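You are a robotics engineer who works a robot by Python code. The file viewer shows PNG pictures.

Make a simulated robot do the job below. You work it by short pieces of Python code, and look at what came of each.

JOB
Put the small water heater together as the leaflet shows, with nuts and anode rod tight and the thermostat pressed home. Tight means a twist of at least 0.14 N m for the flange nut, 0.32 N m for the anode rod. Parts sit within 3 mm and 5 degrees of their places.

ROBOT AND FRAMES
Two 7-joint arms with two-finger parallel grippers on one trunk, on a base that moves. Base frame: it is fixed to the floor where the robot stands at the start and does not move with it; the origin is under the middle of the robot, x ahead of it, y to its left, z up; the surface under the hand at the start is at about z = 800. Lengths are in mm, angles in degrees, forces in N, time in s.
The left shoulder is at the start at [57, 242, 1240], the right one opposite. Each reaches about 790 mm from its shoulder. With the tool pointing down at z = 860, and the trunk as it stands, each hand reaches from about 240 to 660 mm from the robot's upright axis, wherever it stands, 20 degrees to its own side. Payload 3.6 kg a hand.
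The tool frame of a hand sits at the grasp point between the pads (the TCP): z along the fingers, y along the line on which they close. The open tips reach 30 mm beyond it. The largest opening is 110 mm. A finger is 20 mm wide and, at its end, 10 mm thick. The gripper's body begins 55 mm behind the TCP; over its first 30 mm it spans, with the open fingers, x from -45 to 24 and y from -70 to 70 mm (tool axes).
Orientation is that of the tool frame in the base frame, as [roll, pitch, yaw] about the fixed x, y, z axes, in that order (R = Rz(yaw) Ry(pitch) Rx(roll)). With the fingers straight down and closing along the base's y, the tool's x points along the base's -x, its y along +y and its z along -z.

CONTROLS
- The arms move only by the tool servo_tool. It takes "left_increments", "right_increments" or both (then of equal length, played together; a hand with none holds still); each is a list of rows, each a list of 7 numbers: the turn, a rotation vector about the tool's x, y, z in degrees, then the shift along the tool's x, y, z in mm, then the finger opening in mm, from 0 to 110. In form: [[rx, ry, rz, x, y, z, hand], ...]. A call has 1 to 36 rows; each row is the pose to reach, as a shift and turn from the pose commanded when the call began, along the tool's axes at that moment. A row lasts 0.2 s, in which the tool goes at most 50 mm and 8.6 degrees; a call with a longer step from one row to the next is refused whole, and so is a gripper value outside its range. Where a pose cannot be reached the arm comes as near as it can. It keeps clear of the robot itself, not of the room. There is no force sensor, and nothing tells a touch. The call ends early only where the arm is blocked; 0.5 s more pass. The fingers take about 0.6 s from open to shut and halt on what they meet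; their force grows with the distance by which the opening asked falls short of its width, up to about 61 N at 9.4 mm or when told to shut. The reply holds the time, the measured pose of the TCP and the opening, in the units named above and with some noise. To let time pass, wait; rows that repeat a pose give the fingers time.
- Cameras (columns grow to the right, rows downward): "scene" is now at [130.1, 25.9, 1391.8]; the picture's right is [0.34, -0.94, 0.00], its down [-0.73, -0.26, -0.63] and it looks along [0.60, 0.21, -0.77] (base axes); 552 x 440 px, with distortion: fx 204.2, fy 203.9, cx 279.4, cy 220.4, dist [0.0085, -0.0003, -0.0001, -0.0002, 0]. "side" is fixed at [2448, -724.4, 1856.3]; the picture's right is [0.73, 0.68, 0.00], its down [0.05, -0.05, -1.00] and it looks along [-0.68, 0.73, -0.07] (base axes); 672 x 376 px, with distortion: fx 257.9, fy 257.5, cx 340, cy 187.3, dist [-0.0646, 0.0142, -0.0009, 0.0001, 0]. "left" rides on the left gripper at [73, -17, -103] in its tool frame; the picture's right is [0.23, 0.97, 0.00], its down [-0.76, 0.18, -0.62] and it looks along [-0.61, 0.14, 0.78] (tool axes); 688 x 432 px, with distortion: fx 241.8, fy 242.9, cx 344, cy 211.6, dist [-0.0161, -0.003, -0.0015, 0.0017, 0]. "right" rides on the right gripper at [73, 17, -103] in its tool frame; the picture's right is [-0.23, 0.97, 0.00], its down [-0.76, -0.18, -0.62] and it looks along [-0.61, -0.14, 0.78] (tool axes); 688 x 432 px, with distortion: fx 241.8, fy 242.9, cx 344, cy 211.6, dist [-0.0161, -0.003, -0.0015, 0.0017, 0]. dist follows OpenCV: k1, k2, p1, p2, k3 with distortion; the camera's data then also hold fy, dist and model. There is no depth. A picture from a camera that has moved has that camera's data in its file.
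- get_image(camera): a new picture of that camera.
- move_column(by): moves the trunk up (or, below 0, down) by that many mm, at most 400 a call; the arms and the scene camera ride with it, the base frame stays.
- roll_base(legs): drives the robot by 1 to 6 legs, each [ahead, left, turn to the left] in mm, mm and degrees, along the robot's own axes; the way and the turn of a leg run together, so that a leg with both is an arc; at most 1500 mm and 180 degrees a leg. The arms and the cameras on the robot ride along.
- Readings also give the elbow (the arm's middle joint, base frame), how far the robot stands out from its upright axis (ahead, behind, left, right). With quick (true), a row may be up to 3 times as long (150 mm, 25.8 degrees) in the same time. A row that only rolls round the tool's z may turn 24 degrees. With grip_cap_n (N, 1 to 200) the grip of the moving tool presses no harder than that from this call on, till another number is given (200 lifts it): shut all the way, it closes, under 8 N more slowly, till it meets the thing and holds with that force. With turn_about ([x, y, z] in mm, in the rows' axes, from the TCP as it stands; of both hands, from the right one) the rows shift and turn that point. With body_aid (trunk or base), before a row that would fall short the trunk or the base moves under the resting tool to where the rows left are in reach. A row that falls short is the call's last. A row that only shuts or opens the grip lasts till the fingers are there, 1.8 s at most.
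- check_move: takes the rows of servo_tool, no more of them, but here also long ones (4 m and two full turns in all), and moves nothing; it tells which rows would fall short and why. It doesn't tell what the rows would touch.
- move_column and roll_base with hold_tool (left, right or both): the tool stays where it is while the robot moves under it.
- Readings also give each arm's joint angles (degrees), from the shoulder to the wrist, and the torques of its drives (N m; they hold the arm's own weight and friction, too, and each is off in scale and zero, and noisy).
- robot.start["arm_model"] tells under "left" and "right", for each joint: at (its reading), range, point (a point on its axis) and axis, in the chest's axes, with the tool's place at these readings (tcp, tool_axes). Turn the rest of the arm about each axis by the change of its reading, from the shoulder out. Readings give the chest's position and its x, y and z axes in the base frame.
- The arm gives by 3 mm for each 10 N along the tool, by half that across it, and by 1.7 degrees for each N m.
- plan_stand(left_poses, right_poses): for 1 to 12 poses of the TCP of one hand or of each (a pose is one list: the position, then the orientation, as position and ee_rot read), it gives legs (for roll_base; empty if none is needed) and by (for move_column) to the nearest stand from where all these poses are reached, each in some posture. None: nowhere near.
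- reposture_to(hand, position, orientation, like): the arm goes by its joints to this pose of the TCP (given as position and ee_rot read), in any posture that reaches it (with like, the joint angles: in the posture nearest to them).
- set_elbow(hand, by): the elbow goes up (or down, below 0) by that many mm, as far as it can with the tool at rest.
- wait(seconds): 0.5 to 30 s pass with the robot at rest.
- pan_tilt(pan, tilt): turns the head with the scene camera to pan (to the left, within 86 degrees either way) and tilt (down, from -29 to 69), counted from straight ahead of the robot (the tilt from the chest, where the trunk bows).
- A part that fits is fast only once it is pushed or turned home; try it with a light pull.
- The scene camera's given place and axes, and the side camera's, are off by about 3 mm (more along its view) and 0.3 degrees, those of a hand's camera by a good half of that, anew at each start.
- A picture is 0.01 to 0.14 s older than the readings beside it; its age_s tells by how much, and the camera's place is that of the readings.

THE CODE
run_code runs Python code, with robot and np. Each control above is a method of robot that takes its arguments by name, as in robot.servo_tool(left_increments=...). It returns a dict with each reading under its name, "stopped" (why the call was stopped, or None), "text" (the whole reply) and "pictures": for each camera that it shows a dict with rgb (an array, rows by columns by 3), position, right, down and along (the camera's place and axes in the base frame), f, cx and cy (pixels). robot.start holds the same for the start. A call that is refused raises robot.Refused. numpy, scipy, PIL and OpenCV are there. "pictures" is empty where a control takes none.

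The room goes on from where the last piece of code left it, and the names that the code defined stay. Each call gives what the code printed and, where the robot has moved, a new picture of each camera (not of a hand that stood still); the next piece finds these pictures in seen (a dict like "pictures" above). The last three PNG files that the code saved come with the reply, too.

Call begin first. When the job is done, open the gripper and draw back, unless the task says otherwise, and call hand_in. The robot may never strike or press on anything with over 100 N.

Request:
begin()

```text
The code runs in /workdir/runs/start0.
time_s: 0.0
left_position: [348.4, 291.6, 1213.0]
left_ee_rot: [-180.0, 0.0, -179.9]
left_finger_gap: 109.4
left_joint angles: [127.1, 66.3, -92.3, 123.1, 163.9, -132.2, 108.5]
left_joint torques: [14.07, -5.09, 4.27, -3.28, 0.09, 0.15, -0.02]
left_elbow: [187.5, 515.4, 1316.9]
right_position: [437.9, -42.1, 1229.1]
right_ee_rot: [180.0, -0.1, -180.0]
right_finger_gap: 110.1
right_joint angles: [127.2, 17.1, -98.1, 89.8, -96.8, 112.1, -145.5]
right_joint torques: [14.4, 1.4, 6.81, -2.85, 0.08, -0.02, -0.07]
right_elbow: [322.7, -307.7, 1397.6]
trunk travel left (down, up): [-356.0, 407.0]
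robot x, y, heading: [0.3, 1.0, -0.2]
stands out: [496.0, 271.0, 581.0, 369.0]
chest position: [37.8, 0.5, 1242.5]
chest axes: [[0.9947, 0.0, -0.1027], [0.0, 1.0, -0.0001], [0.1027, 0.0001, 0.9947]]
head pan, tilt: [19.6, 50.7]
at 0 s; pictures: scene, right, left, side
```

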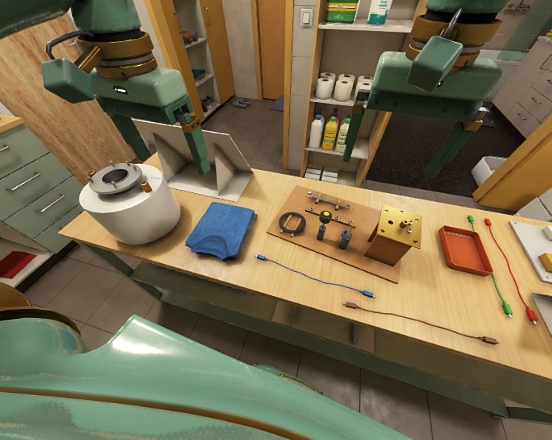

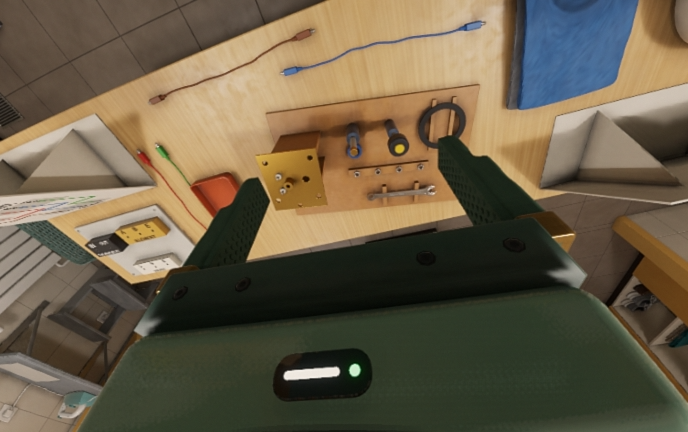

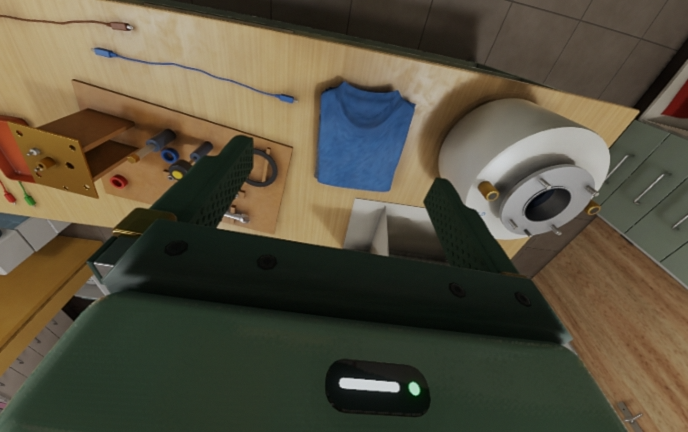

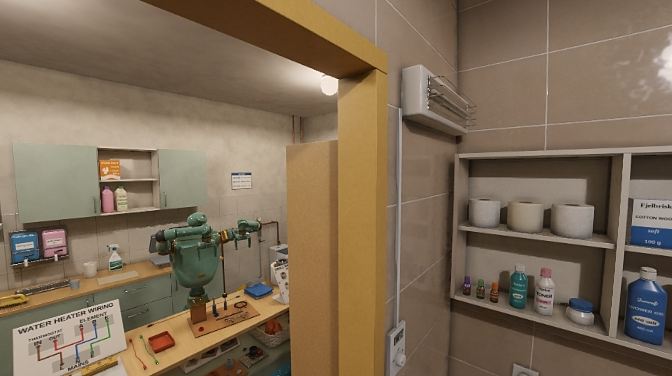

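```python
from PIL import Image
import cv2, json
print(robot.start.keys())
print(robot.start['arm_model'])
def up(img, name, box=None, s=3):
    if box is not None:
        x0,y0,x1,y1=box; img=img[y0:y1,x0:x1]
    im=cv2.resize(img,None,fx=s,fy=s,interpolation=cv2.INTER_CUBIC)
    Image.fromarray(im).save(name)
P=robot.start['pictures']
for k,v in P.items(): print(k,{a:b for a,b in v.items() if a!='rgb'})
up(P['scene']['rgb'],'a.png',(50,100,552,360),3)
up(P['side']['rgb'],'b.png',(0,200,320,376),5)
up(P['right']['rgb'],'c.png',(230,60,500,240),5)
```

```text
dict_keys(['stopped', 'text', 'time_s', 'left_position', 'left_ee_rot', 'left_finger_gap', 'left_joint angles', 'left_joint torques', 'left_elbow', 'right_position', 'right_ee_rot', 'right_finger_gap', 'right_joint angles', 'right_joint torques', 'right_elbow', 'trunk travel left (down, up)', 'robot x, y, heading', 'stands out', 'chest position', 'chest axes', 'head pan, tilt', 'pictures', 'arm_model'])
{'left': {'at': [127.07, 66.29, -92.29, 123.14, 163.86, -132.22, 108.47], 'range': [[-66.0, 170.0], [-23.0, 147.0], [-147.0, 147.0], [2.0, 144.0], [-164.0, 164.0], [-164.0, 164.0], [-172.0, 172.0]], 'point': [[19.4, 173.5, 0.2], [19.4, 241.5, 0.2], [49.4, 327.2, 23.0], [141.4, 515.5, 91.1], [203.3, 454.3, 133.2], [292.6, 290.4, 192.5], [298.3, 290.4, 137.8]], 'axis': [[0.0, -1.0, -0.0001], [-0.6031, -0.0001, 0.7976], [-0.3207, -0.9156, -0.2426], [0.5735, 0.0162, -0.8191], [-0.456, 0.8369, -0.3027], [-0.8689, 0.2735, 0.4126], [-0.1032, 0.0004, 0.9947]], 'slides': [False, False, False, False, False, False, False], 'tcp': [312.2, 290.3, 3.5], 'tool_axes': [[-0.9947, -0.0013, -0.1032], [-0.0013, 1.0, -0.0005], [0.1032, -0.0004, -0.9947]]}, 'right': {'at': [127.19, 17.06, -98.09, 89.85, -96.77, 112.12, -145.52], 'range':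 [[-66.0, 170.0], [-23.0, 147.0], [-147.0, 147.0], [2.0, 144.0], [-164.0, 164.0], [-164.0, 164.0], [-172.0, 172.0]], 'point': [[19.4, -173.8, 0.2], [19.4, -241.9, 0.2], [90.7, -269.3, 54.3], [266.2, -305.8, 182.4], [317.7, -227.3, 205.3], [380.1, -42.1, 218.1], [385.7, -42.1, 163.4]], 'axis': [[0.0, -1.0, -0.0001], [0.6048, 0.0001, -0.7964], [0.7613, -0.2934, 0.5782], [-0.5659, 0.1344, 0.8134], [0.3184, 0.9457, 0.0652], [-0.4369, 0.7138, -0.5474], [0.1021, 0.0003, -0.9948]], 'slides': [False, False, False, False, False, False, False], 'tcp': [399.4, -42.0, 29.1], 'tool_axes': [[-0.9948, -0.0003, -0.1021], [-0.0003, 1.0, 0.0002], [0.1021, 0.0003, -0.9948]]}}
scene {'position': array([ 130.1,   25.9, 1391.8]), 'right': array([ 0.3362, -0.9418,  0.    ]), 'down': array([-0.7286, -0.2601, -0.6336]), 'along': array([ 0.5967,  0.213 , -0.7736]), 'f': 204.2, 'cx': 279.4, 'cy': 220.4, 'fy': 203.9, 'dist': array([ 0.0085, -0.0003, -0.0001, -0.0002,  0.    ]), 'model': 'radial', 'age_s': 0.094}
right {'position': array([ 366.2,  -26. , 1333.4]), 'right': array([2.281e-01, 9.736e-01, 4.000e-04]), 'down': array([ 0.7619, -0.1788,  0.6226]), 'along': array([ 0.6062, -0.1417, -0.7826]), 'f': 241.8, 'cx': 344.0, 'cy': 211.6, 'fy': 242.9, 'dist': array([-0.0161, -0.003 , -0.0015,  0.0017,  0.    ]), 'model': 'radial', 'age_s': 0.092}
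left {'position': array([ 276.1,  274.8, 1316.7]), 'right': array([-0.2286,  0.9735, -0.0012]), 'down': array([0.7613, 0.1795, 0.623 ]), 'along': array([ 0.6068,  0.1415, -0.7822]), 'f': 241.8, 'cx': 344.0, 'cy': 211.6, 'fy': 242.9, 'dist': array([-0.0161, -0.003 , -0.0015,  0.0017,  0.    ]), 'model': 'radial', 'age_s': 0.078}
side {'position': array([2448. , -724.4, 1856.3]), 'right': array([0.73  , 0.6834, 0.    ]), 'down': array([ 0.0463, -0.0495, -0.9977]), 'along': array([-0.6818,  0.7284, -0.0678]), 'f': 257.9, 'cx': 340.0, 'cy': 187.3, 'fy': 257.5, 'dist': array([-0.0646,  0.0142, -0.0009,  0.0001,  0.    ]), 'model': 'radial', 'age_s': 0.089}
at 0 s; pictures: a.png, b.png, c.png
```

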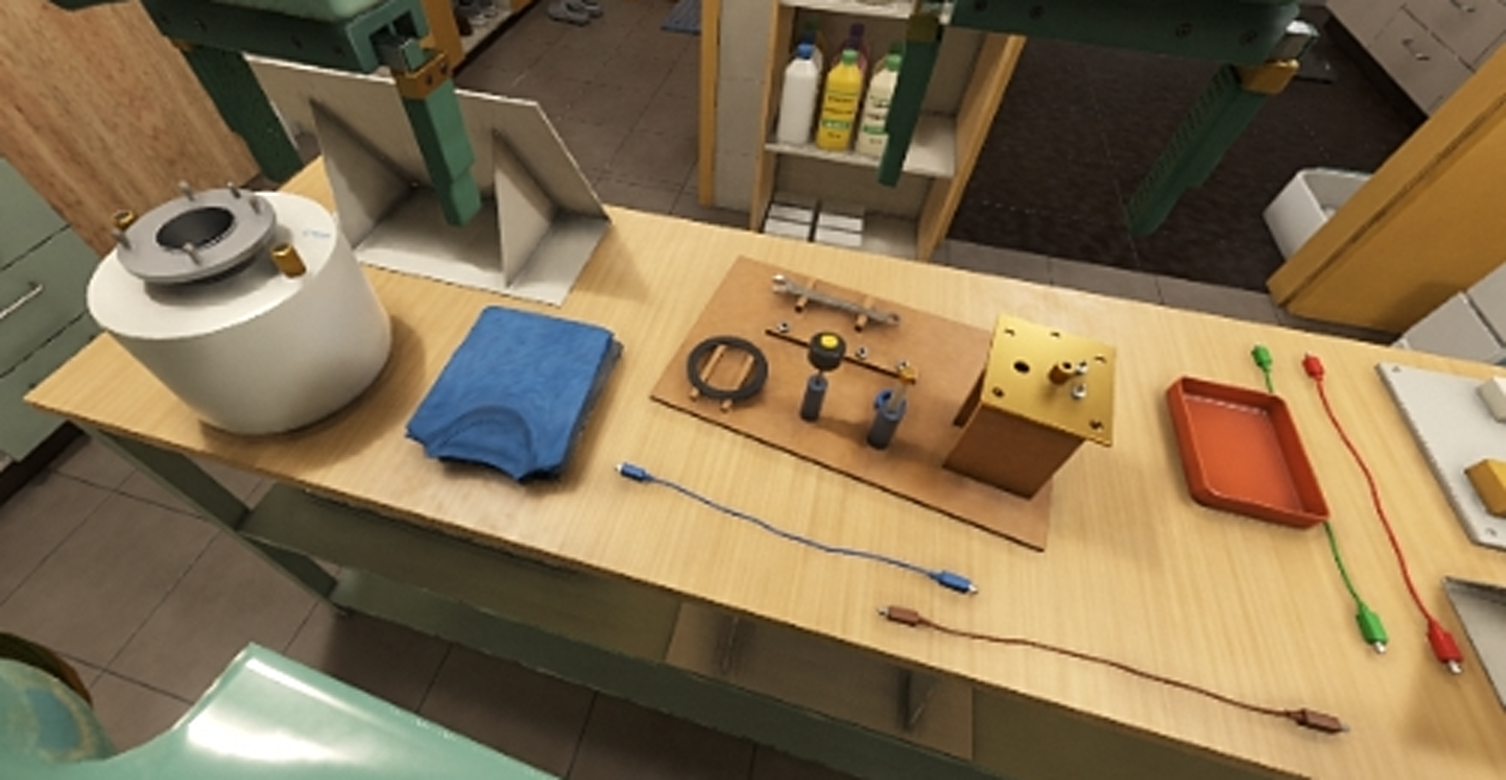

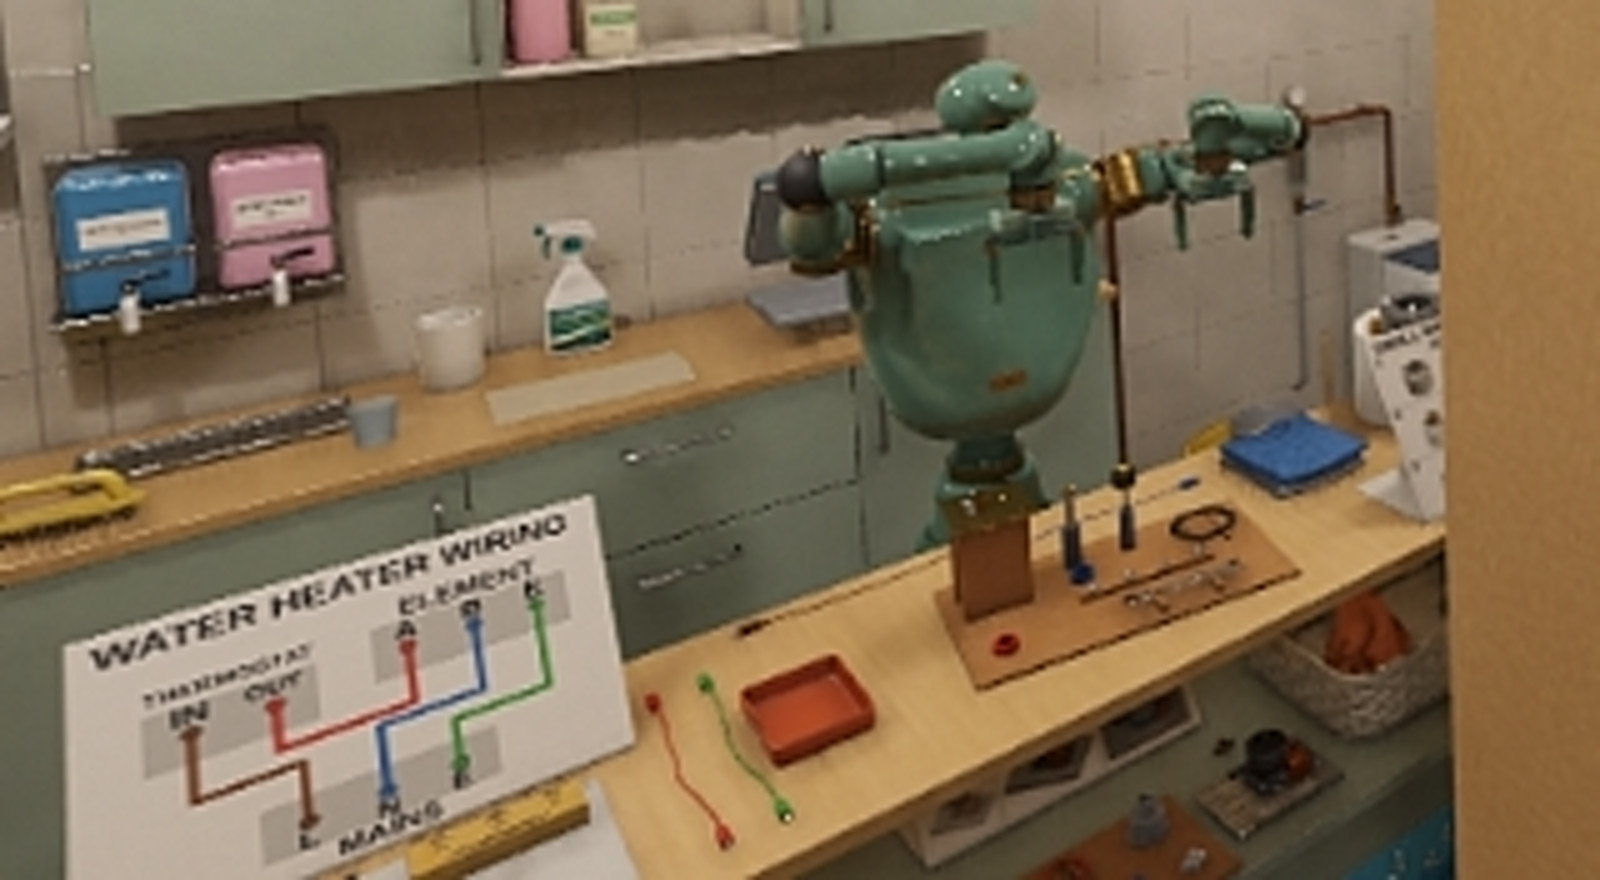

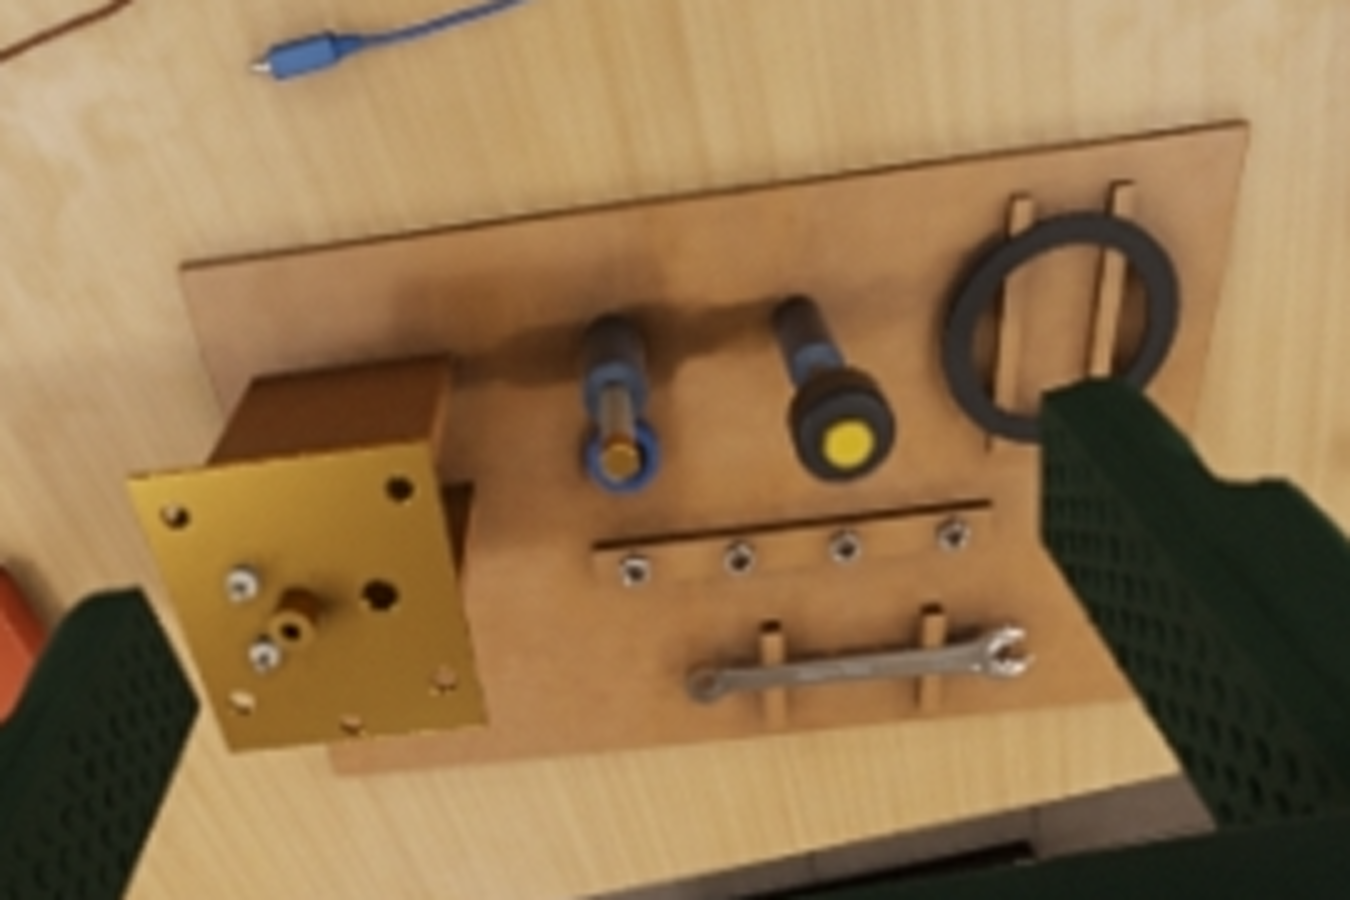

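```python
from scipy.spatial.transform import Rotation as Rot, Slerp
np.set_printoptions(precision=1,suppress=True,linewidth=150)
def Kd(p):
    return np.array([[p['f'],0,p['cx']],[0,p.get('fy',p['f']),p['cy']],[0,0,1.]]), np.array(p['dist'],float)
def camR(p): return np.array([p['right'],p['down'],p['along']],float)
def ray(p,u,v):
    K,d=Kd(p)
    xy=cv2.undistortPointsIter(np.array([[[u,v]]],float),K,d,None,None,(cv2.TERM_CRITERIA_COUNT|cv2.TERM_CRITERIA_EPS,50,1e-9))[0,0]
    r=camR(p).T@np.array([xy[0],xy[1],1.]); return r/np.linalg.norm(r)
def onz(p,u,v,z):
    r=ray(p,u,v); o=np.array(p['position'],float); return o+r*(z-o[2])/r[2]
def proj(p,X):
    K,d=Kd(p); X=np.atleast_2d(np.array(X,float))
    Xc=(X-p['position'])@camR(p).T
    uv,_=cv2.projectPoints(Xc,np.zeros(3),np.zeros(3),K,d); uv=uv[:,0]
    return uv if len(uv)>1 else uv[0]
def tri(*obs):
    A=np.zeros((3,3));b=np.zeros(3)
    for p,u,v in obs:
        r=ray(p,u,v);M=np.eye(3)-np.outer(r,r);A+=M;b+=M@p['position']
    X=np.linalg.solve(A,b)
    return X,[np.round(proj(p,X)-[u,v],1) for p,u,v in obs]
S=P['scene'];L=P['left'];R_=P['right']
def sc(x,y): return (50+(x+.5)/3-.5,100+(y+.5)/3-.5)
def rc(x,y): return (230+(x+.5)/5-.5,60+(y+.5)/5-.5)
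print('board corners',tri((S,*sc(651,398)),(R_,*rc(1247,123))),tri((S,*sc(1043,549)),(R_,*rc(181,268))))
print('thermo top',tri((S,*sc(829,342)),(R_,*rc(847,442))))
print('anode top',tri((S,*sc(907,374)),(R_,*rc(620,457))))
print('flange corner',tri((S,*sc(1112,445)),(R_,*rc(130,477))),tri((S,*sc(977,400)),(R_,*rc(432,442))),tri((S,*sc(1001,315)),(R_,*rc(487,722))))
print('tank hole',tri((S,*sc(195,228)),(L,547,204)))
for n,(x,y) in dict(tabcorner=(25,400),tabfar=(610,208),tabfar2=(1500,365),tabnear=(1300,745),stand1=(560,304),stand2=(612,218),stand3=(352,258),shirt=(520,400)).items(): print(n,onz(S,*sc(x,y),800))
print('stand top',onz(S,*sc(537,101),1000),onz(S,*sc(245,58),1000))
```

```text
board corners (array([529.7, 219. , 785.3]), [array([-0.2, -0.2]), array([-0.6, -0.2])]) (array([ 482.1, -227. ,  793.4]), [array([0., 0.]), array([ 0., -0.])])
thermo top (array([566.7,  29.7, 920.3]), [array([0.1, 0.1]), array([0.3, 0. ])])
anode top (array([556.1, -51.5, 914.8]), [array([0.2, 0.1]), array([ 0.3, -0. ])])
flange corner (array([ 511.1, -218.9,  943.1]), [array([-0.2, -0. ]), array([-0.3,  0.1])]) (array([ 524.5, -111.3,  940. ]), [array([0.5, 0.1]), array([ 0.7, -0.1])]) (array([ 644.6, -127. ,  939. ]), [array([-0.1, -0. ]), array([-0.2,  0. ])])
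tank hole (array([ 427.3,  650. , 1004.1]), [array([ 0.4, -0.1]), array([ 0.8, -0.3])])
tabcorner [269.3 905.8 800. ]
tabfar [840.2 411.6 800. ]
tabfar2 [ 917.  -750.6  800. ]
tabnear [ 372.3 -419.5  800. ]
stand1 [623.8 387.8 800. ]
stand2 [818.3 398.3 800. ]
stand3 [606.3 713.6 800. ]
shirt [464.3 358.6 800. ]
stand top [ 770.9  459.4 1000. ] [ 737.8  893.2 1000. ]
at 0 s; pictures: none, as the robot has not moved
```

```python
views={}
for i,(pan,tilt) in enumerate([(75,35),(-70,35),(0,25)]):
    r=robot.pan_tilt(pan=pan,tilt=tilt)
    p=r['pictures'].get('scene') or robot.get_image(camera='scene')['pictures']['scene']
    views[i]=p
    up(p['rgb'],f'v{i}.png',None,2)
print(r['text'])
```

```text
time_s: 6.1
left_position: [348.4, 291.6, 1213.0]
left_ee_rot: [-180.0, 0.0, -179.9]
left_finger_gap: 109.4
left_joint angles: [127.1, 66.3, -92.3, 123.1, 163.9, -132.2, 108.5]
left_joint torques: [14.02, -5.1, 4.23, -3.0, 0.09, 0.12, -0.07]
left_elbow: [187.5, 515.4, 1316.9]
right_position: [437.9, -42.1, 1229.1]
right_ee_rot: [180.0, -0.1, -180.0]
right_finger_gap: 110.1
right_joint angles: [127.2, 17.1, -98.1, 89.8, -96.8, 112.1, -145.5]
right_joint torques: [14.14, 1.04, 6.81, -2.85, 0.08, -0.02, -0.08]
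right_elbow: [322.7, -307.7, 1397.6]
trunk travel left (down, up): [-356.0, 407.0]
robot x, y, heading: [0.3, 1.0, -0.2]
stands out: [496.0, 271.0, 581.0, 369.0]
chest position: [37.8, 0.5, 1242.5]
chest axes: [[0.9947, 0.0, -0.1027], [0.0, 1.0, -0.0001], [0.1027, 0.0001, 0.9947]]
head pan, tilt: [-0.1, 25.0]
at 6 s; pictures: scene, side, v0.png, v1.png, v2.png
```

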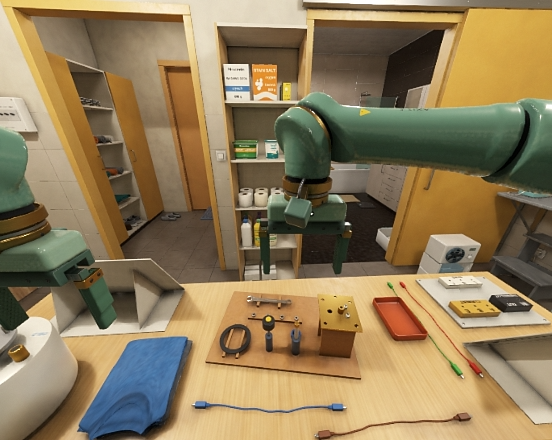

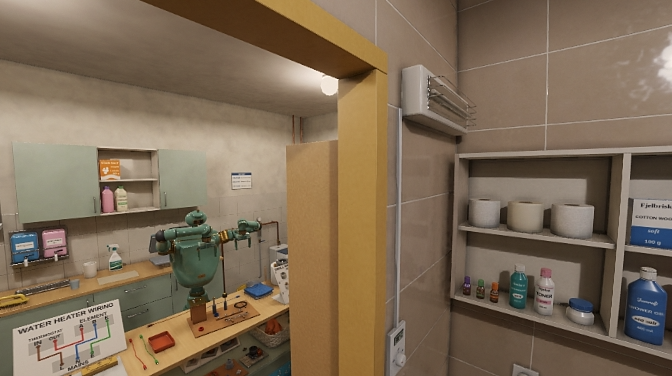

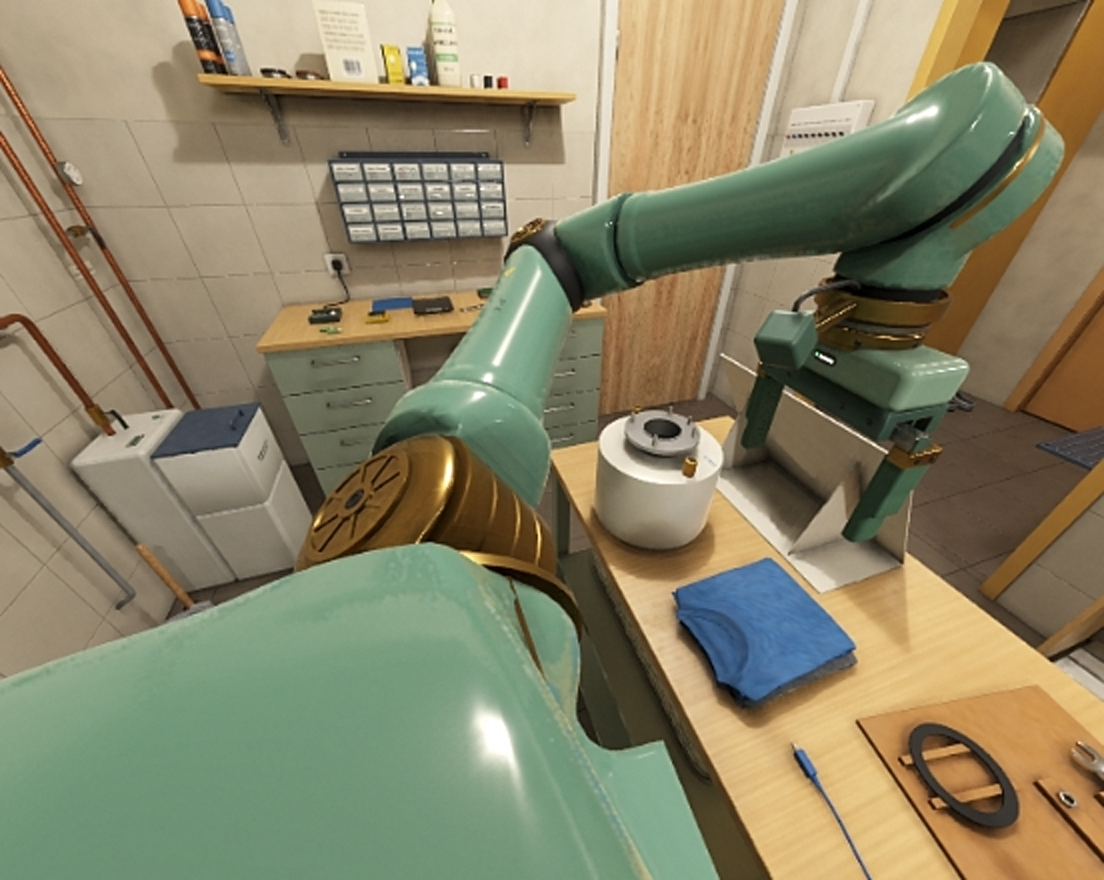

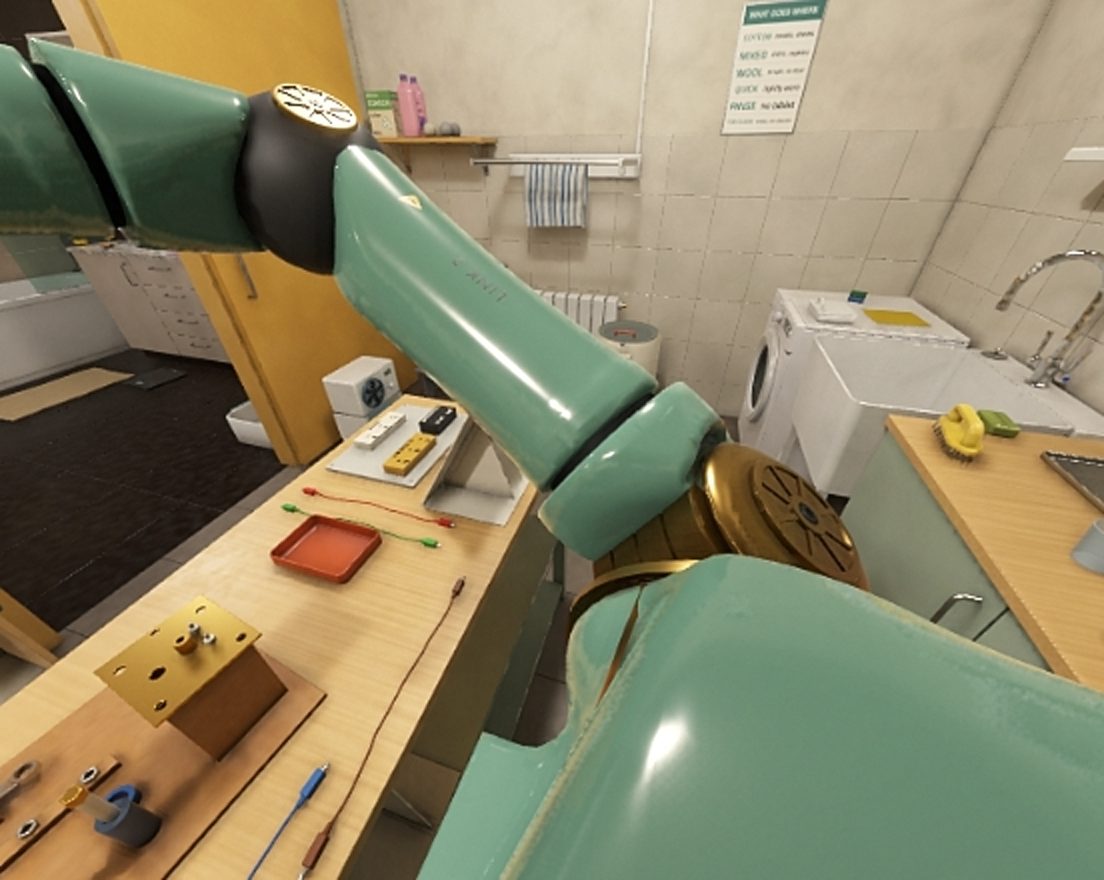

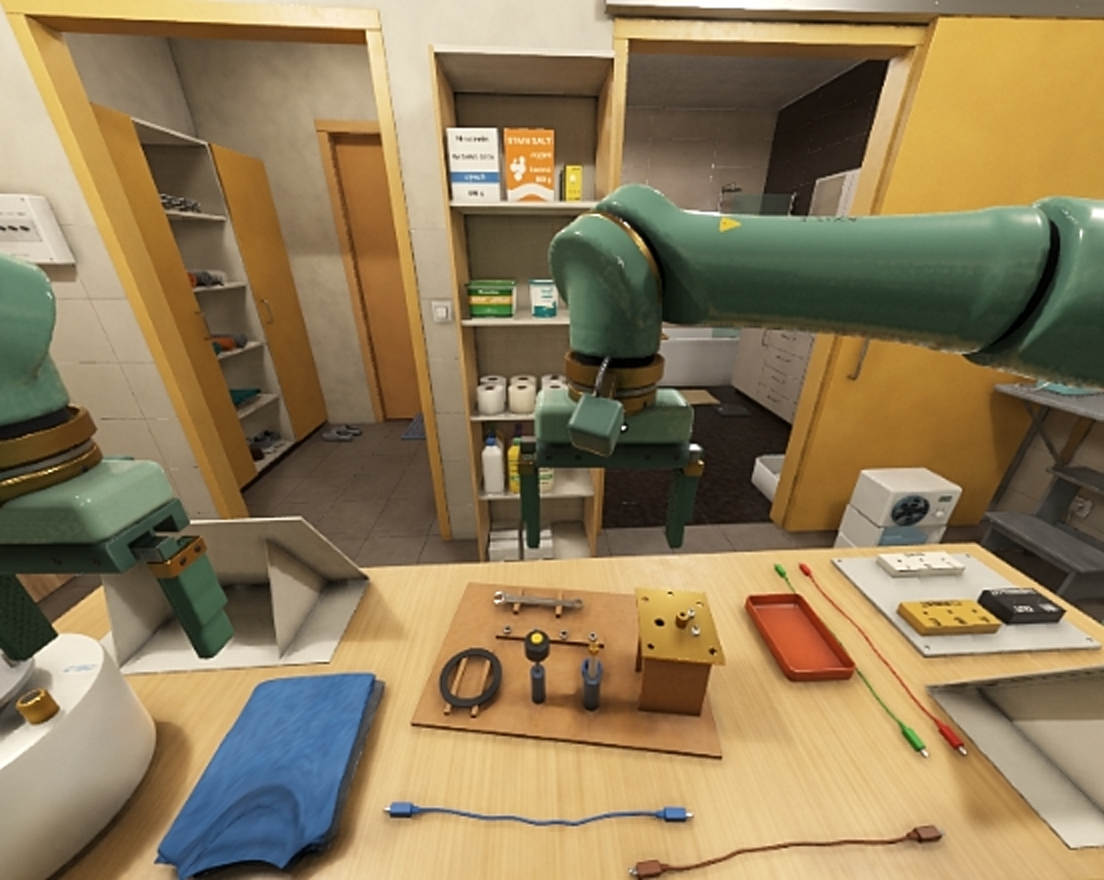

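```python
def v2(x,y): return ((x+.5)/2-.5,(y+.5)/2-.5)
p=views[0]
for n,(x,y,z) in dict(tabL_near=(551,451,785),tabL_far=(733,416,785),desk_fl=(258,347,850),desk_fr=(606,311,850),desk_br=(600,290,850),door_l=(602,416,0),door_r=(700,399,0),softener_r=(312,560,0),soft_l=(175,595,0),wallcorner=(130,610,0),deskbot=(590,470,0)).items(): print(n,onz(p,*v2(x,y),z))
p=views[2]
for n,(x,y,z) in dict(doorpost=(446,540,0),doorpostL=(243,520,0),shelf_l=(480,560,0),shelf_r=(597,555,0),door2=(780,530,0),tabfarL=(370,568,785),tabfarR=(975,543,785),standtopR=(303,517,1000)).items(): print(n,onz(p,*v2(x,y),z))
p=views[1]
for n,(x,y,z) in dict(counter=(886,418,900),counter2=(1050,672,900),tabR_far=(404,396,785),tabR_near=(545,470,785)).items(): print(n,onz(p,*v2(x,y),z))
print(tri((S,*sc(537,101)),(views[2],*v2(303,517))))
print(tri((S,*sc(245,58)),(views[0],*v2(720,354))))
print(tri((L,540,188),(views[2],*v2(303,517))))
```

```text
tabL_near [280. 918. 785.]
tabL_far [840.  948.8 785. ]
desk_fl [-601.  1712.3  850. ]
desk_fr [ 747.8 1786.3  850. ]
desk_br [ 838.1 2119.2  850. ]
door_l [ 949.7 2249.6    0. ]
door_r [1698.6 2288.2    0. ]
softener_r [-643.3 1457.9    0. ]
soft_l [-1119.4  1412.7     0. ]
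wallcorner [-1250.4  1382.2     0. ]
deskbot [ 692.7 1730.     0. ]
doorpost [1939.5  613.3    0. ]
doorpostL [2126.8 1839.4    0. ]
shelf_l [1780.3  400.7    0. ]
shelf_r [1816.6 -198.4    0. ]
door2 [ 2025.2 -1246.9     0. ]
tabfarL [860.6 422.1 785. ]
tabfarR [  946.5 -1007.3   785. ]
standtopR [ 753.2  453.8 1000. ]
counter [ -356.9 -1133.1   900. ]
counter2 [-382.6 -520.5  900. ]
tabR_far [ 949.8 -995.2  785. ]
tabR_near [ 388.2 -801.3  785. ]
(array([ 653.2,  379.2, 1071.6]), [array([0.2, 0.1]), array([-0.2, -0.1])])
(array([1087.7, 1393.9,  772.1]), [array([0. , 0.3]), array([ 0.1, -0.2])])
(array([ 215.7,   83. , 1422.6]), [array([82.8, 46.3]), array([-148.4, -107.1])])
at 6 s; pictures: none, as the robot has not moved
```

```python
last={}
def upd(r):
    last.update({k:v for k,v in r.items() if k not in('pictures',)})
    return r
upd(r)
def eul(e): return Rot.from_euler('xyz',e,degrees=True).as_matrix()
def toeul(R): return Rot.from_matrix(R).as_euler('xyz',degrees=True)
def pose(h): return np.array(last[h+'_position'],float), eul(last[h+'_ee_rot'])
def Rz(a): return Rot.from_euler('z',a,degrees=True).as_matrix()
def Ry(a): return Rot.from_euler('y',a,degrees=True).as_matrix()
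def Rx(a): return Rot.from_euler('x',a,degrees=True).as_matrix()
DOWN=np.diag([-1.,1,-1])
def D(yaw=0,tilt=0): return Rz(yaw)@DOWN@Ry(tilt)   # tilt>0 : fingers lean toward tool +x (camera side)
grip={'left':110.,'right':110.}
def mkrows(p0,R0,wps,g,v=30,w=7):
    rows=[];pa,Ra=p0,R0
    for wp in wps:
        pb=np.array(wp[0],float);Rb=wp[1] if wp[1] is not None else Ra
        gg=wp[2] if len(wp)>2 else g
        rv=Rot.from_matrix(Ra.T@Rb).as_rotvec()
        n=max(1,int(np.ceil(max(np.linalg.norm(pb-pa)/v,np.degrees(np.linalg.norm(rv))/w))))
        for i in range(1,n+1):
            t=i/n;p=pa+(pb-pa)*t;R=Ra@Rot.from_rotvec(rv*t).as_matrix()
            rows.append((p,R,gg))
        pa,Ra,g=pb,Rb,gg
    return rows
def rel(p0,R0,rows):
    return [list(map(float,list(np.degrees(Rot.from_matrix(R0.T@R).as_rotvec()))+list(R0.T@(p-p0))+[g])) for p,R,g in rows]
def chk(h,p,R):
    p0,R0=pose(h)
    rows=mkrows(p0,R0,[(p,R)],grip[h],v=100,w=20)
    return robot.check_move(**{h+'_increments':rel(p0,R0,rows)})['text']
def st(h):
    print(h,np.array(last[h+'_position']),np.array(last[h+'_ee_rot']),'gap',last[h+'_finger_gap'],'q',np.array(last[h+'_joint angles']),'stop',last.get('stopped'))
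for pp,RR in [([650,500,1250],D(180,-30)),([700,480,1220],D(180,-30)),([720,450,1250],D(180,-45))]:
    print(RR[:,2],chk('left',pp,RR)); print(robot.plan_stand(left_poses=[list(pp)+list(toeul(RR))])['text'])
```

```text
[-0.5  0.  -0.9] left hand would fall short: row 5, 6, 7, 8, 9 (row 5: joint 5 at its end (1 is at the shoulder); short by 33.0 mm and 16.0 degrees; no clear posture reaches the last pose from here; it does with the base 300.0 mm ahead and 0.0 to the left; with body_aid the robot looks for a place from which the rows are in reach)
legs: [[1125.0, 300.0, 0.0]]
by: 0.0
[-0.5  0.  -0.9] left hand would fall short: row 5, 6, 7, 8, 9 (row 5: joint 5 at its end (1 is at the shoulder); short by 22.0 mm and 10.0 degrees; no clear posture reaches the last pose from here; it does with the base 300.0 mm ahead and 0.0 to the left; with body_aid the robot looks for a place from which the rows are in reach)
legs: [[1125.0, 300.0, 0.0]]
by: 0.0
[-0.7  0.  -0.7] left hand would fall short: row 4, 5, 6, 7, 8, 9 (row 4: joint 5 at its end (1 is at the shoulder); short by 27.0 mm and 13.0 degrees; no clear posture reaches the last pose from here; it does with the base 300.0 mm ahead and 0.0 to the left; with body_aid the robot looks for a place from which the rows are in reach)
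legs: [[1125.0, 300.0, 0.0]]
by: 0.0
at 6 s; pictures: scene, side
```

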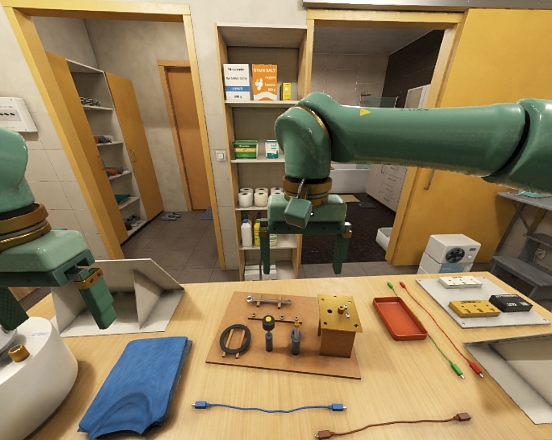

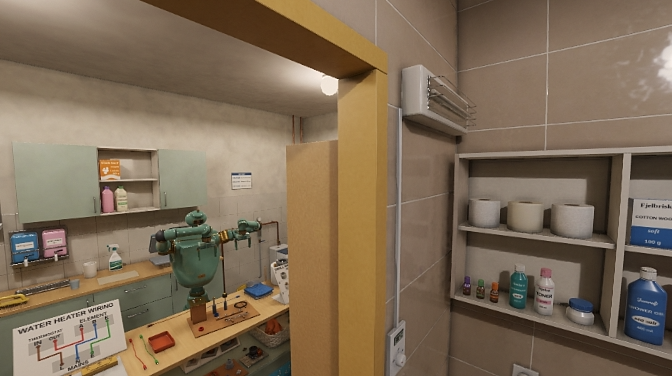

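```python
AM=robot.start['arm_model']
from scipy.optimize import least_squares
def chest():
    return np.array(last['chest position'],float), np.array(last['chest axes'],float).T
def fk_c(h,q,full=False):
    m=AM[h];R=np.eye(3);t=np.zeros(3);pts=[];axs=[]
    for i in range(7):
        a=np.array(m['axis'][i]);a=a/np.linalg.norm(a);pt=np.array(m['point'][i])
        pts.append(R@pt+t);axs.append(R@a)
        Ri=Rot.from_rotvec(a*np.radians(q[i]-m['at'][i])).as_matrix()
        t=R@(pt-Ri@pt)+t;R=R@Ri
    p=R@np.array(m['tcp'])+t;Rt=R@np.array(m['tool_axes']).T
    return (p,Rt,np.array(pts),np.array(axs)) if full else (p,Rt)
def fk(h,q,ch=None):
    c,C=ch or chest();p,R,pts,axs=fk_c(h,q,True)
    return c+C@p,C@R,c+pts@C.T,axs@C.T
def ik(h,p,R,q0,ch=None,wq=0.01,margin=3):
    rg=np.array(AM[h]['range']);lo=rg[:,0]+margin;hi=rg[:,1]-margin
    q0=np.clip(q0,lo+.01,hi-.01)
    def f(q):
        pp,RR,_,_=fk(h,q,ch)
        return np.r_[pp-p,np.degrees(Rot.from_matrix(RR@R.T).as_rotvec())*3,wq*(q-q0)]
    s=least_squares(f,q0,bounds=(lo,hi),max_nfev=60)
    return s.x,np.linalg.norm(s.fun[:6])
def iks(h,p,R,n=20,ch=None,seed=0):
    rg=np.array(AM[h]['range']);rs=np.random.RandomState(seed);out=[]
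    for i in range(n):
        q,e=ik(h,np.array(p,float),R,rs.uniform(rg[:,0],rg[:,1]),ch,wq=0.001)
        if e<1: out.append(q)
    return out
for h in('left','right'):
    p,R,pts,axs=fk(h,last[h+'_joint angles']);print(p,toeul(R));print(pts)
for pp,RR in [([720,450,1250],D(180,30)),([760,450,1250],D(180,45)),([800,400,1250],D(180,45))]:
    print(RR[:,2],chk('left',pp,RR))
    for q in iks('left',pp,RR,10): print('  ',q,fk('left',q)[2][3])
```

```text
[ 348.7  290.8 1214.1] [-179.9    0.  -179.8]
[[  57.1  174.  1240.7]
 [  57.1  242.  1240.7]
 [  89.3  327.7 1260.3]
 [ 187.7  516.  1318.6]
 [ 253.7  454.9 1354.2]
 [ 348.7  291.1 1404.1]
 [ 348.7  291.  1349.1]]
[ 438.6  -41.8 1230.6] [180.    0.  179.9]
[[  57.1 -173.3 1240.7]
 [  57.1 -241.4 1240.7]
 [ 133.6 -268.9 1287.2]
 [ 321.3 -305.5 1396.6]
 [ 374.9 -227.1 1414.2]
 [ 438.6  -42.  1420.6]
 [ 438.6  -41.9 1365.6]]
[ 0.5 -0.  -0.9] left hand would fall short: row 9 (row 9: joint 5, 7 at its end (1 is at the shoulder); short by 45.0 mm and 20.0 degrees; no clear posture reaches the last pose from here; it does with the base 100.0 mm ahead and 0.0 to the left; it does with the tool turned by [18.0, -21.0, 11.0] degrees about the base axes; with body_aid the robot looks for a place from which the rows are in reach)
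[ 0.7 -0.  -0.7] left hand would fall short: row 9 (row 9: joint 7 at its end (1 is at the shoulder); short by 25.0 mm and 10.0 degrees; no clear posture reaches the last pose from here; it does with the base 100.0 mm ahead and 0.0 to the left; with body_aid the robot looks for a place from which the rows are in reach)
[ 0.7 -0.  -0.7] left hand would fall short: row 9 (row 9: the arm is stretched; short by 54.0 mm and 20.0 degrees; no clear posture reaches the last pose from here; it does with the base 100.0 mm ahead and 0.0 to the left; with body_aid the robot looks for a place from which the rows are in reach)
at 6 s; pictures: scene, side
```

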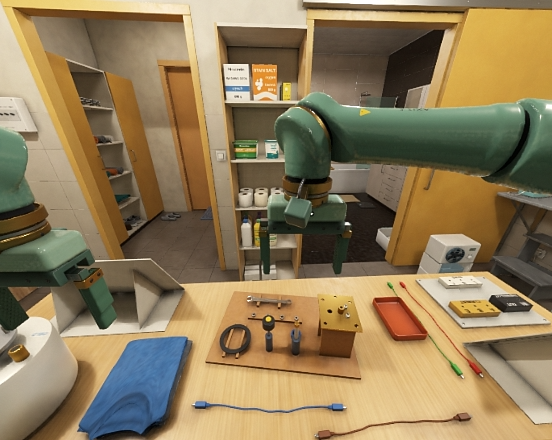

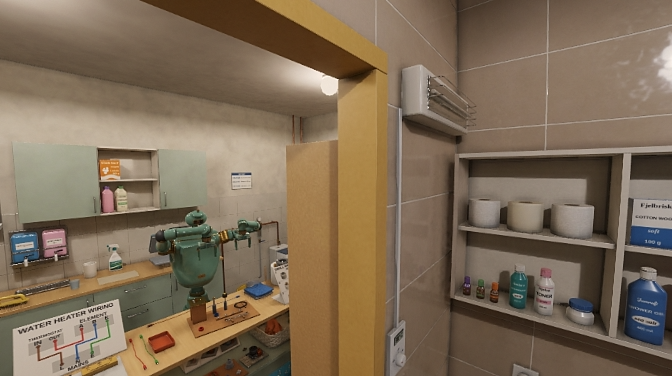

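```python
def servo(h,rows,**kw):
    r=upd(robot.servo_tool(**{h+'_increments':rows},**kw))
    grip[h]=rows[-1][6]
    if r['stopped'] or 'short' in r['text']: print('!!',r['stopped'],'|',[l for l in r['text'].split('\n') if 'short' in l or 'block' in l])
    return r
def path(h,wps,v=30,w=7,g=None,**kw):
    p0,R0=pose(h)
    rows=mkrows(p0,R0,wps,grip[h] if g is None else g,v,w)
    while rows:
        ch,rows=rows[:36],rows[36:]
        r=servo(h,rel(p0,R0,ch),**kw)
        if r['stopped']: break
        p0,R0=ch[-1][0],ch[-1][1]
    return r
def go(h,p=None,R=None,v=30,w=7,g=None,fix=0,**kw):
    p0,R0=pose(h)
    p=p0 if p is None else np.array(p,float);R=R0 if R is None else R
    r=path(h,[(p,R)],v,w,g,**kw)
    for i in range(fix):
        if r['stopped']: break
        p1,R1=pose(h)
        if np.linalg.norm(p1-p)<0.35 and np.degrees(Rot.from_matrix(R1.T@R).magnitude())<0.2: break
        r=path(h,[(p,R)],v,w,g)
    return r
def mv(h,d=(0,0,0),dR=np.eye(3),v=30,w=7,g=None,**kw):
    p0,R0=pose(h);return go(h,p0+np.array(d,float),dR@R0,v,w,g,**kw)
def setg(h,g,n=1,**kw):
    return servo(h,[[0,0,0,0,0,0,float(g)]]*n,**kw)
def shot(c):
    r=upd(robot.get_image(camera=c));return r['pictures'][c]
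print(chk('left',[250,520,1150],D(90,0)))
print(chk('left',[250,520,1150],D(-90,0)))
print(chk('left',[250,520,1150],D(150,0)))
```

```text
left hand would fall short: row 3, 4, 5 (row 3: joint 1, 5 at its end (1 is at the shoulder); short by 41.0 mm and 14.0 degrees; another posture of the arm reaches the last pose; with body_aid the robot looks for a place from which the rows are in reach)
left hand would fall short: row 3, 4, 5 (row 3: joint 1, 5 at its end (1 is at the shoulder); short by 41.0 mm and 14.0 degrees; another posture of the arm reaches the last pose; with body_aid the robot looks for a place from which the rows are in reach)
left hand would fall short: row 4, 5, 6, 7, 8 (row 4: joint 1, 5 at its end (1 is at the shoulder); short by 15.0 mm and 8.0 degrees; another posture of the arm reaches the last pose; with body_aid the robot looks for a place from which the rows are in reach)
at 6 s; pictures: scene, side
```

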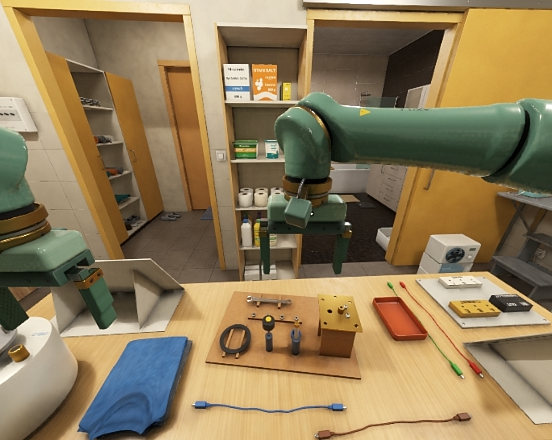

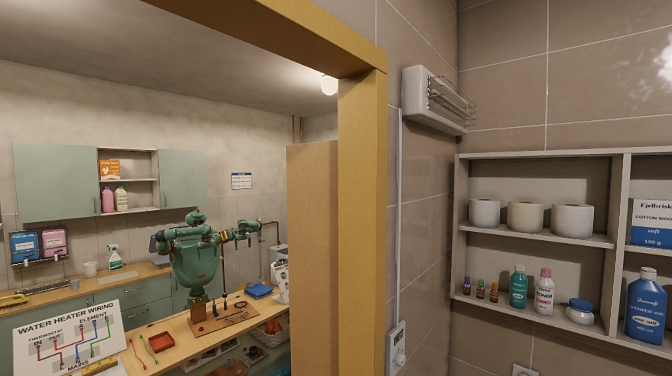

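```python
def show_iks(h,p,R,n=14,ch=None):
    qs=iks(h,p,R,n,ch);rg=np.array(AM[h]['range'])
    for q in sorted(qs,key=lambda q:-np.min(np.minimum(q-rg[:,0],rg[:,1]-q))):
        print('  ',q,'elbow',fk(h,q,ch)[2][3],'margin %.0f'%np.min(np.minimum(q-rg[:,0],rg[:,1]-q)))
    return qs
print('L look floor');show_iks('left',[250,560,1150],D(150,0))
print('L leaflet');show_iks('left',[730,250,1200],D(180,40))
print('L work');show_iks('left',[450,250,1000],D(0,0))
print('R work');show_iks('right',[450,-250,1000],D(0,0))
```

```text
L look floor
   [  63.6  117.4  -52.5  111.9 -110.6  112.5  -67.3] elbow [ -37.4  529.7 1321.4] margin 30
   [ 109.3    3.9   80.3  111.9  -68.3 -113.6   70.1] elbow [ 356.8  291.9 1317.6] margin 27
   [  95.1    7.6   70.7  111.9  -43.7 -138.8   82.7] elbow [ 362.9  310.5 1246.3] margin 25
   [  93.1    8.3   69.4  111.9  -39.  -143.3   85.8] elbow [ 362.1  314.  1236.3] margin 21
   [ 40.4 128.5 -45.6 111.9 -88.8  90.  -63.7] elbow [ -27.   499.2 1398.7] margin 19
   [ 134.5    3.5   98.1  111.9   32.6   80.9 -158.9] elbow [ 301.4  290.  1431. ] margin 13
   [ 161.6   11.9  116.1  111.9    7.    57.1 -123.6] elbow [ 191.8  332.1 1508.9] margin 8
   [ 24.9 139.1 -45.7 111.9 -69.2  73.2 -67.3] elbow [   4.   462.1 1457.4] margin 8
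   [ -56.6   71.3   89.9  111.9 -159.9  161.   -97.9] elbow [  -7.   546.9 1207.2] margin 3
   [ -56.6   71.3   89.9  111.9 -159.9  161.   -97.9] elbow [  -7.   546.9 1207.2] margin 3
   [ 124.7    2.7   91.1  111.9   36.1   92.5 -169. ] elbow [ 329.2  286.  1389.9] margin 3
L leaflet
   [  92.7   23.1  -56.8   54.3   78.4  -92.  -128.6] elbow [ 354.2  341.8 1240.5] margin 43
   [ 108.3   26.8  -93.8   54.3 -122.2   73.9   10.6] elbow [ 342.3  356.7 1301.8] margin 42
   [  87.1   18.3  -40.2   54.3   68.   -99.  -131.2] elbow [ 359.1  322.4 1216.4] margin 41
   [  99.8   26.   -74.2   54.3 -140.2   83.8    4.1] elbow [ 348.7  353.6 1268.6] margin 24
   [ 80.6  -0.    1.9  54.3 144.3 108.2 -36.1] elbow [ 365.8  242.9 1186.7] margin 20
   [  81.8   -7.2   17.    54.3   18.2 -106.5 -155.5] elbow [ 365.2  211.1 1192.4] margin 16
   [ 83.5 -11.4  26.4  54.3 122.9 104.3 -46.6] elbow [ 364.   193.2 1200.1] margin 12
   [  84.3  -12.7   29.8   54.3    4.9 -103.2 -163.1] elbow [ 363.5  187.2 1203.6] margin 9
   [124.8 -18.1 135.2  54.3 -99.7 -52.5 163.1] elbow [ 332.3  164.5 1369.1] margin 5
   [122.6 -20.  128.7  54.3 -92.  -55.9 162.7] elbow [ 334.2  156.6 1359.7] margin 3
   [122.6 -20.  128.7  54.3 -92.  -55.9 162.7] elbow [ 334.2  156.6 1359.7] margin 3
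L work
   [  58.2   45.4  -49.9  109.1  121.  -137.9  103.5] elbow [ 254.4  448.7 1111.9] margin 26
   [ 108.4   50.  -115.6  109.  -112.4   85.9 -148.2] elbow [ 275.3  464.2 1276.2] margin 24
   [  86.    52.8  -86.8  109.1 -130.7  106.  -157.4] elbow [ 266.   473.  1206.1] margin 15
   [  69.7   50.3  -65.7  109.1 -146.6  122.1 -168. ] elbow [ 259.6  465.2 1154.6] margin 4
R work
   [  58.2   45.6  -50.   109.   120.9 -137.7  103.2] elbow [ 254.2 -448.5 1112.4] margin 26
   [ 108.3   50.1 -115.6  109.  -112.5   86.  -148.3] elbow [ 275.  -463.9 1275.9] margin 24
   [  85.1   52.9  -85.6  109.  -131.5  106.9 -157.9] elbow [ 265.4 -472.5 1203.2] margin 14
   [  69.9   50.5  -66.   109.  -146.3  121.8 -167.9] elbow [ 259.3 -465.  1155.2] margin 4
at 6 s; pictures: none, as the robot has not moved
```

```python
def repo(h,p,R,like=None):
    kw=dict(hand=h,position=list(map(float,p)),orientation=list(map(float,toeul(R))))
    if like is not None: kw['like']=list(map(float,like))
    r=upd(robot.reposture_to(**kw)); st(h); return r
repo('left',[220,580,1230],D(130,10),like=[75,110,-55,112,-120,112,-67])
print(last['text'])
```

```text
left [ 220.4  580.8 1229.8] [-179.8  -10.   -49.9] gap 109.4 q [  50.   132.5  -44.9  100.8  -84.6  106.4 -103.1] stop None
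time_s: 11.4
left_position: [220.4, 580.8, 1229.8]
left_ee_rot: [-179.8, -10.0, -49.9]
left_finger_gap: 109.4
left_joint angles: [50.0, 132.5, -44.9, 100.8, -84.6, 106.4, -103.1]
left_joint torques: [0.93, 11.76, 4.62, -4.11, 0.27, 0.25, -0.11]
left_elbow: [-61.6, 485.9, 1393.8]
right_position: [438.0, -42.0, 1229.2]
right_ee_rot: [180.0, -0.1, -180.0]
right_finger_gap: 110.1
right_joint angles: [127.3, 17.0, -98.1, 89.7, -96.7, 112.2, -145.6]
right_joint torques: [14.12, 1.09, 6.81, -2.93, 0.08, -0.01, -0.07]
right_elbow: [323.0, -305.4, 1397.5]
trunk travel left (down, up): [-356.0, 407.0]
robot x, y, heading: [0.3, 1.0, -0.2]
stands out: [496.0, 271.0, 660.0, 369.0]
chest position: [37.8, 0.5, 1242.1]
chest axes: [[0.9947, 0.0, -0.1029], [0.0, 1.0, -0.0001], [0.1029, 0.0001, 0.9947]]
head pan, tilt: [-0.1, 25.0]
at 11 s; pictures: scene, left, side
```

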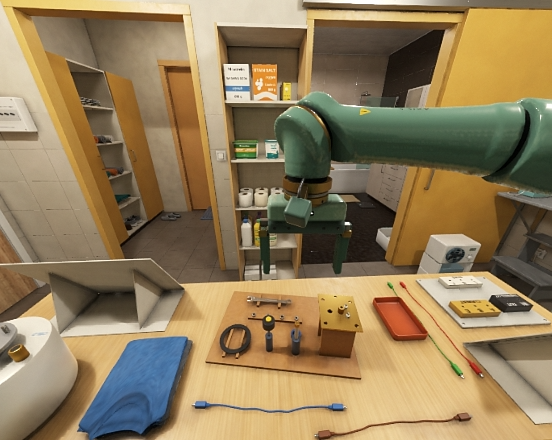

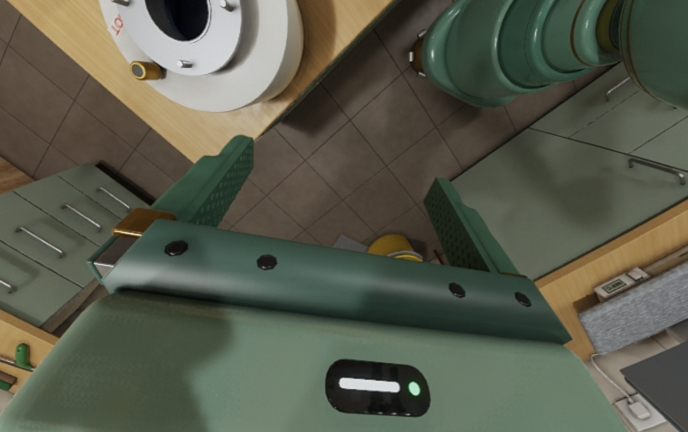

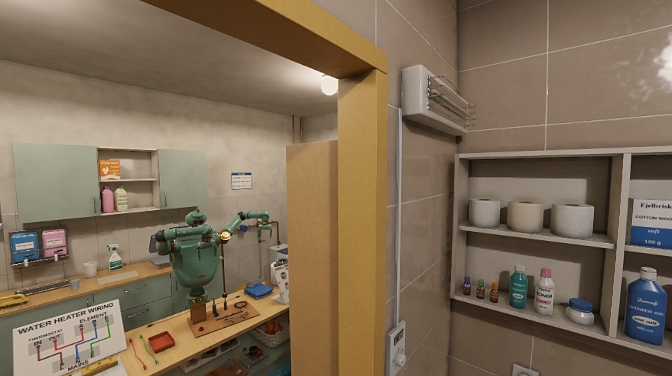

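```python
p=seen['left'];Lf=p
for n,(x,y,z) in dict(bucket=(392,236,300),bucket0=(392,250,0),cab1=(452,178,0),cab2=(530,128,0),wheel=(410,55,80),basef=(455,5,200),baseb=(470,103,200),tabedge=(393,0,785),tabedge2=(275,125,785),leg=(280,125,0),ctr=(530,287,900),ctr2=(687,208,900)).items(): print(n,onz(p,x,y,z))
up(p['rgb'],'a.png',(60,0,688,300),2.5)
```

```text
bucket [-484.5  755.6  300. ]
bucket0 [-802.2  877.    -0. ]
cab1 [-567.6  309.8    0. ]
cab2 [-566.  -164.6    0. ]
wheel [138.3 225.   80. ]
basef [188.8  38.3 200. ]
baseb [-166.7  130.1  200. ]
tabedge [303.1 388.7 785. ]
tabedge2 [276.3 708.9 785. ]
leg [272.5 911.7   0. ]
ctr [-423.5  433.1  900. ]
ctr2 [-418.5   57.4  900. ]
at 11 s; pictures: a.png
```

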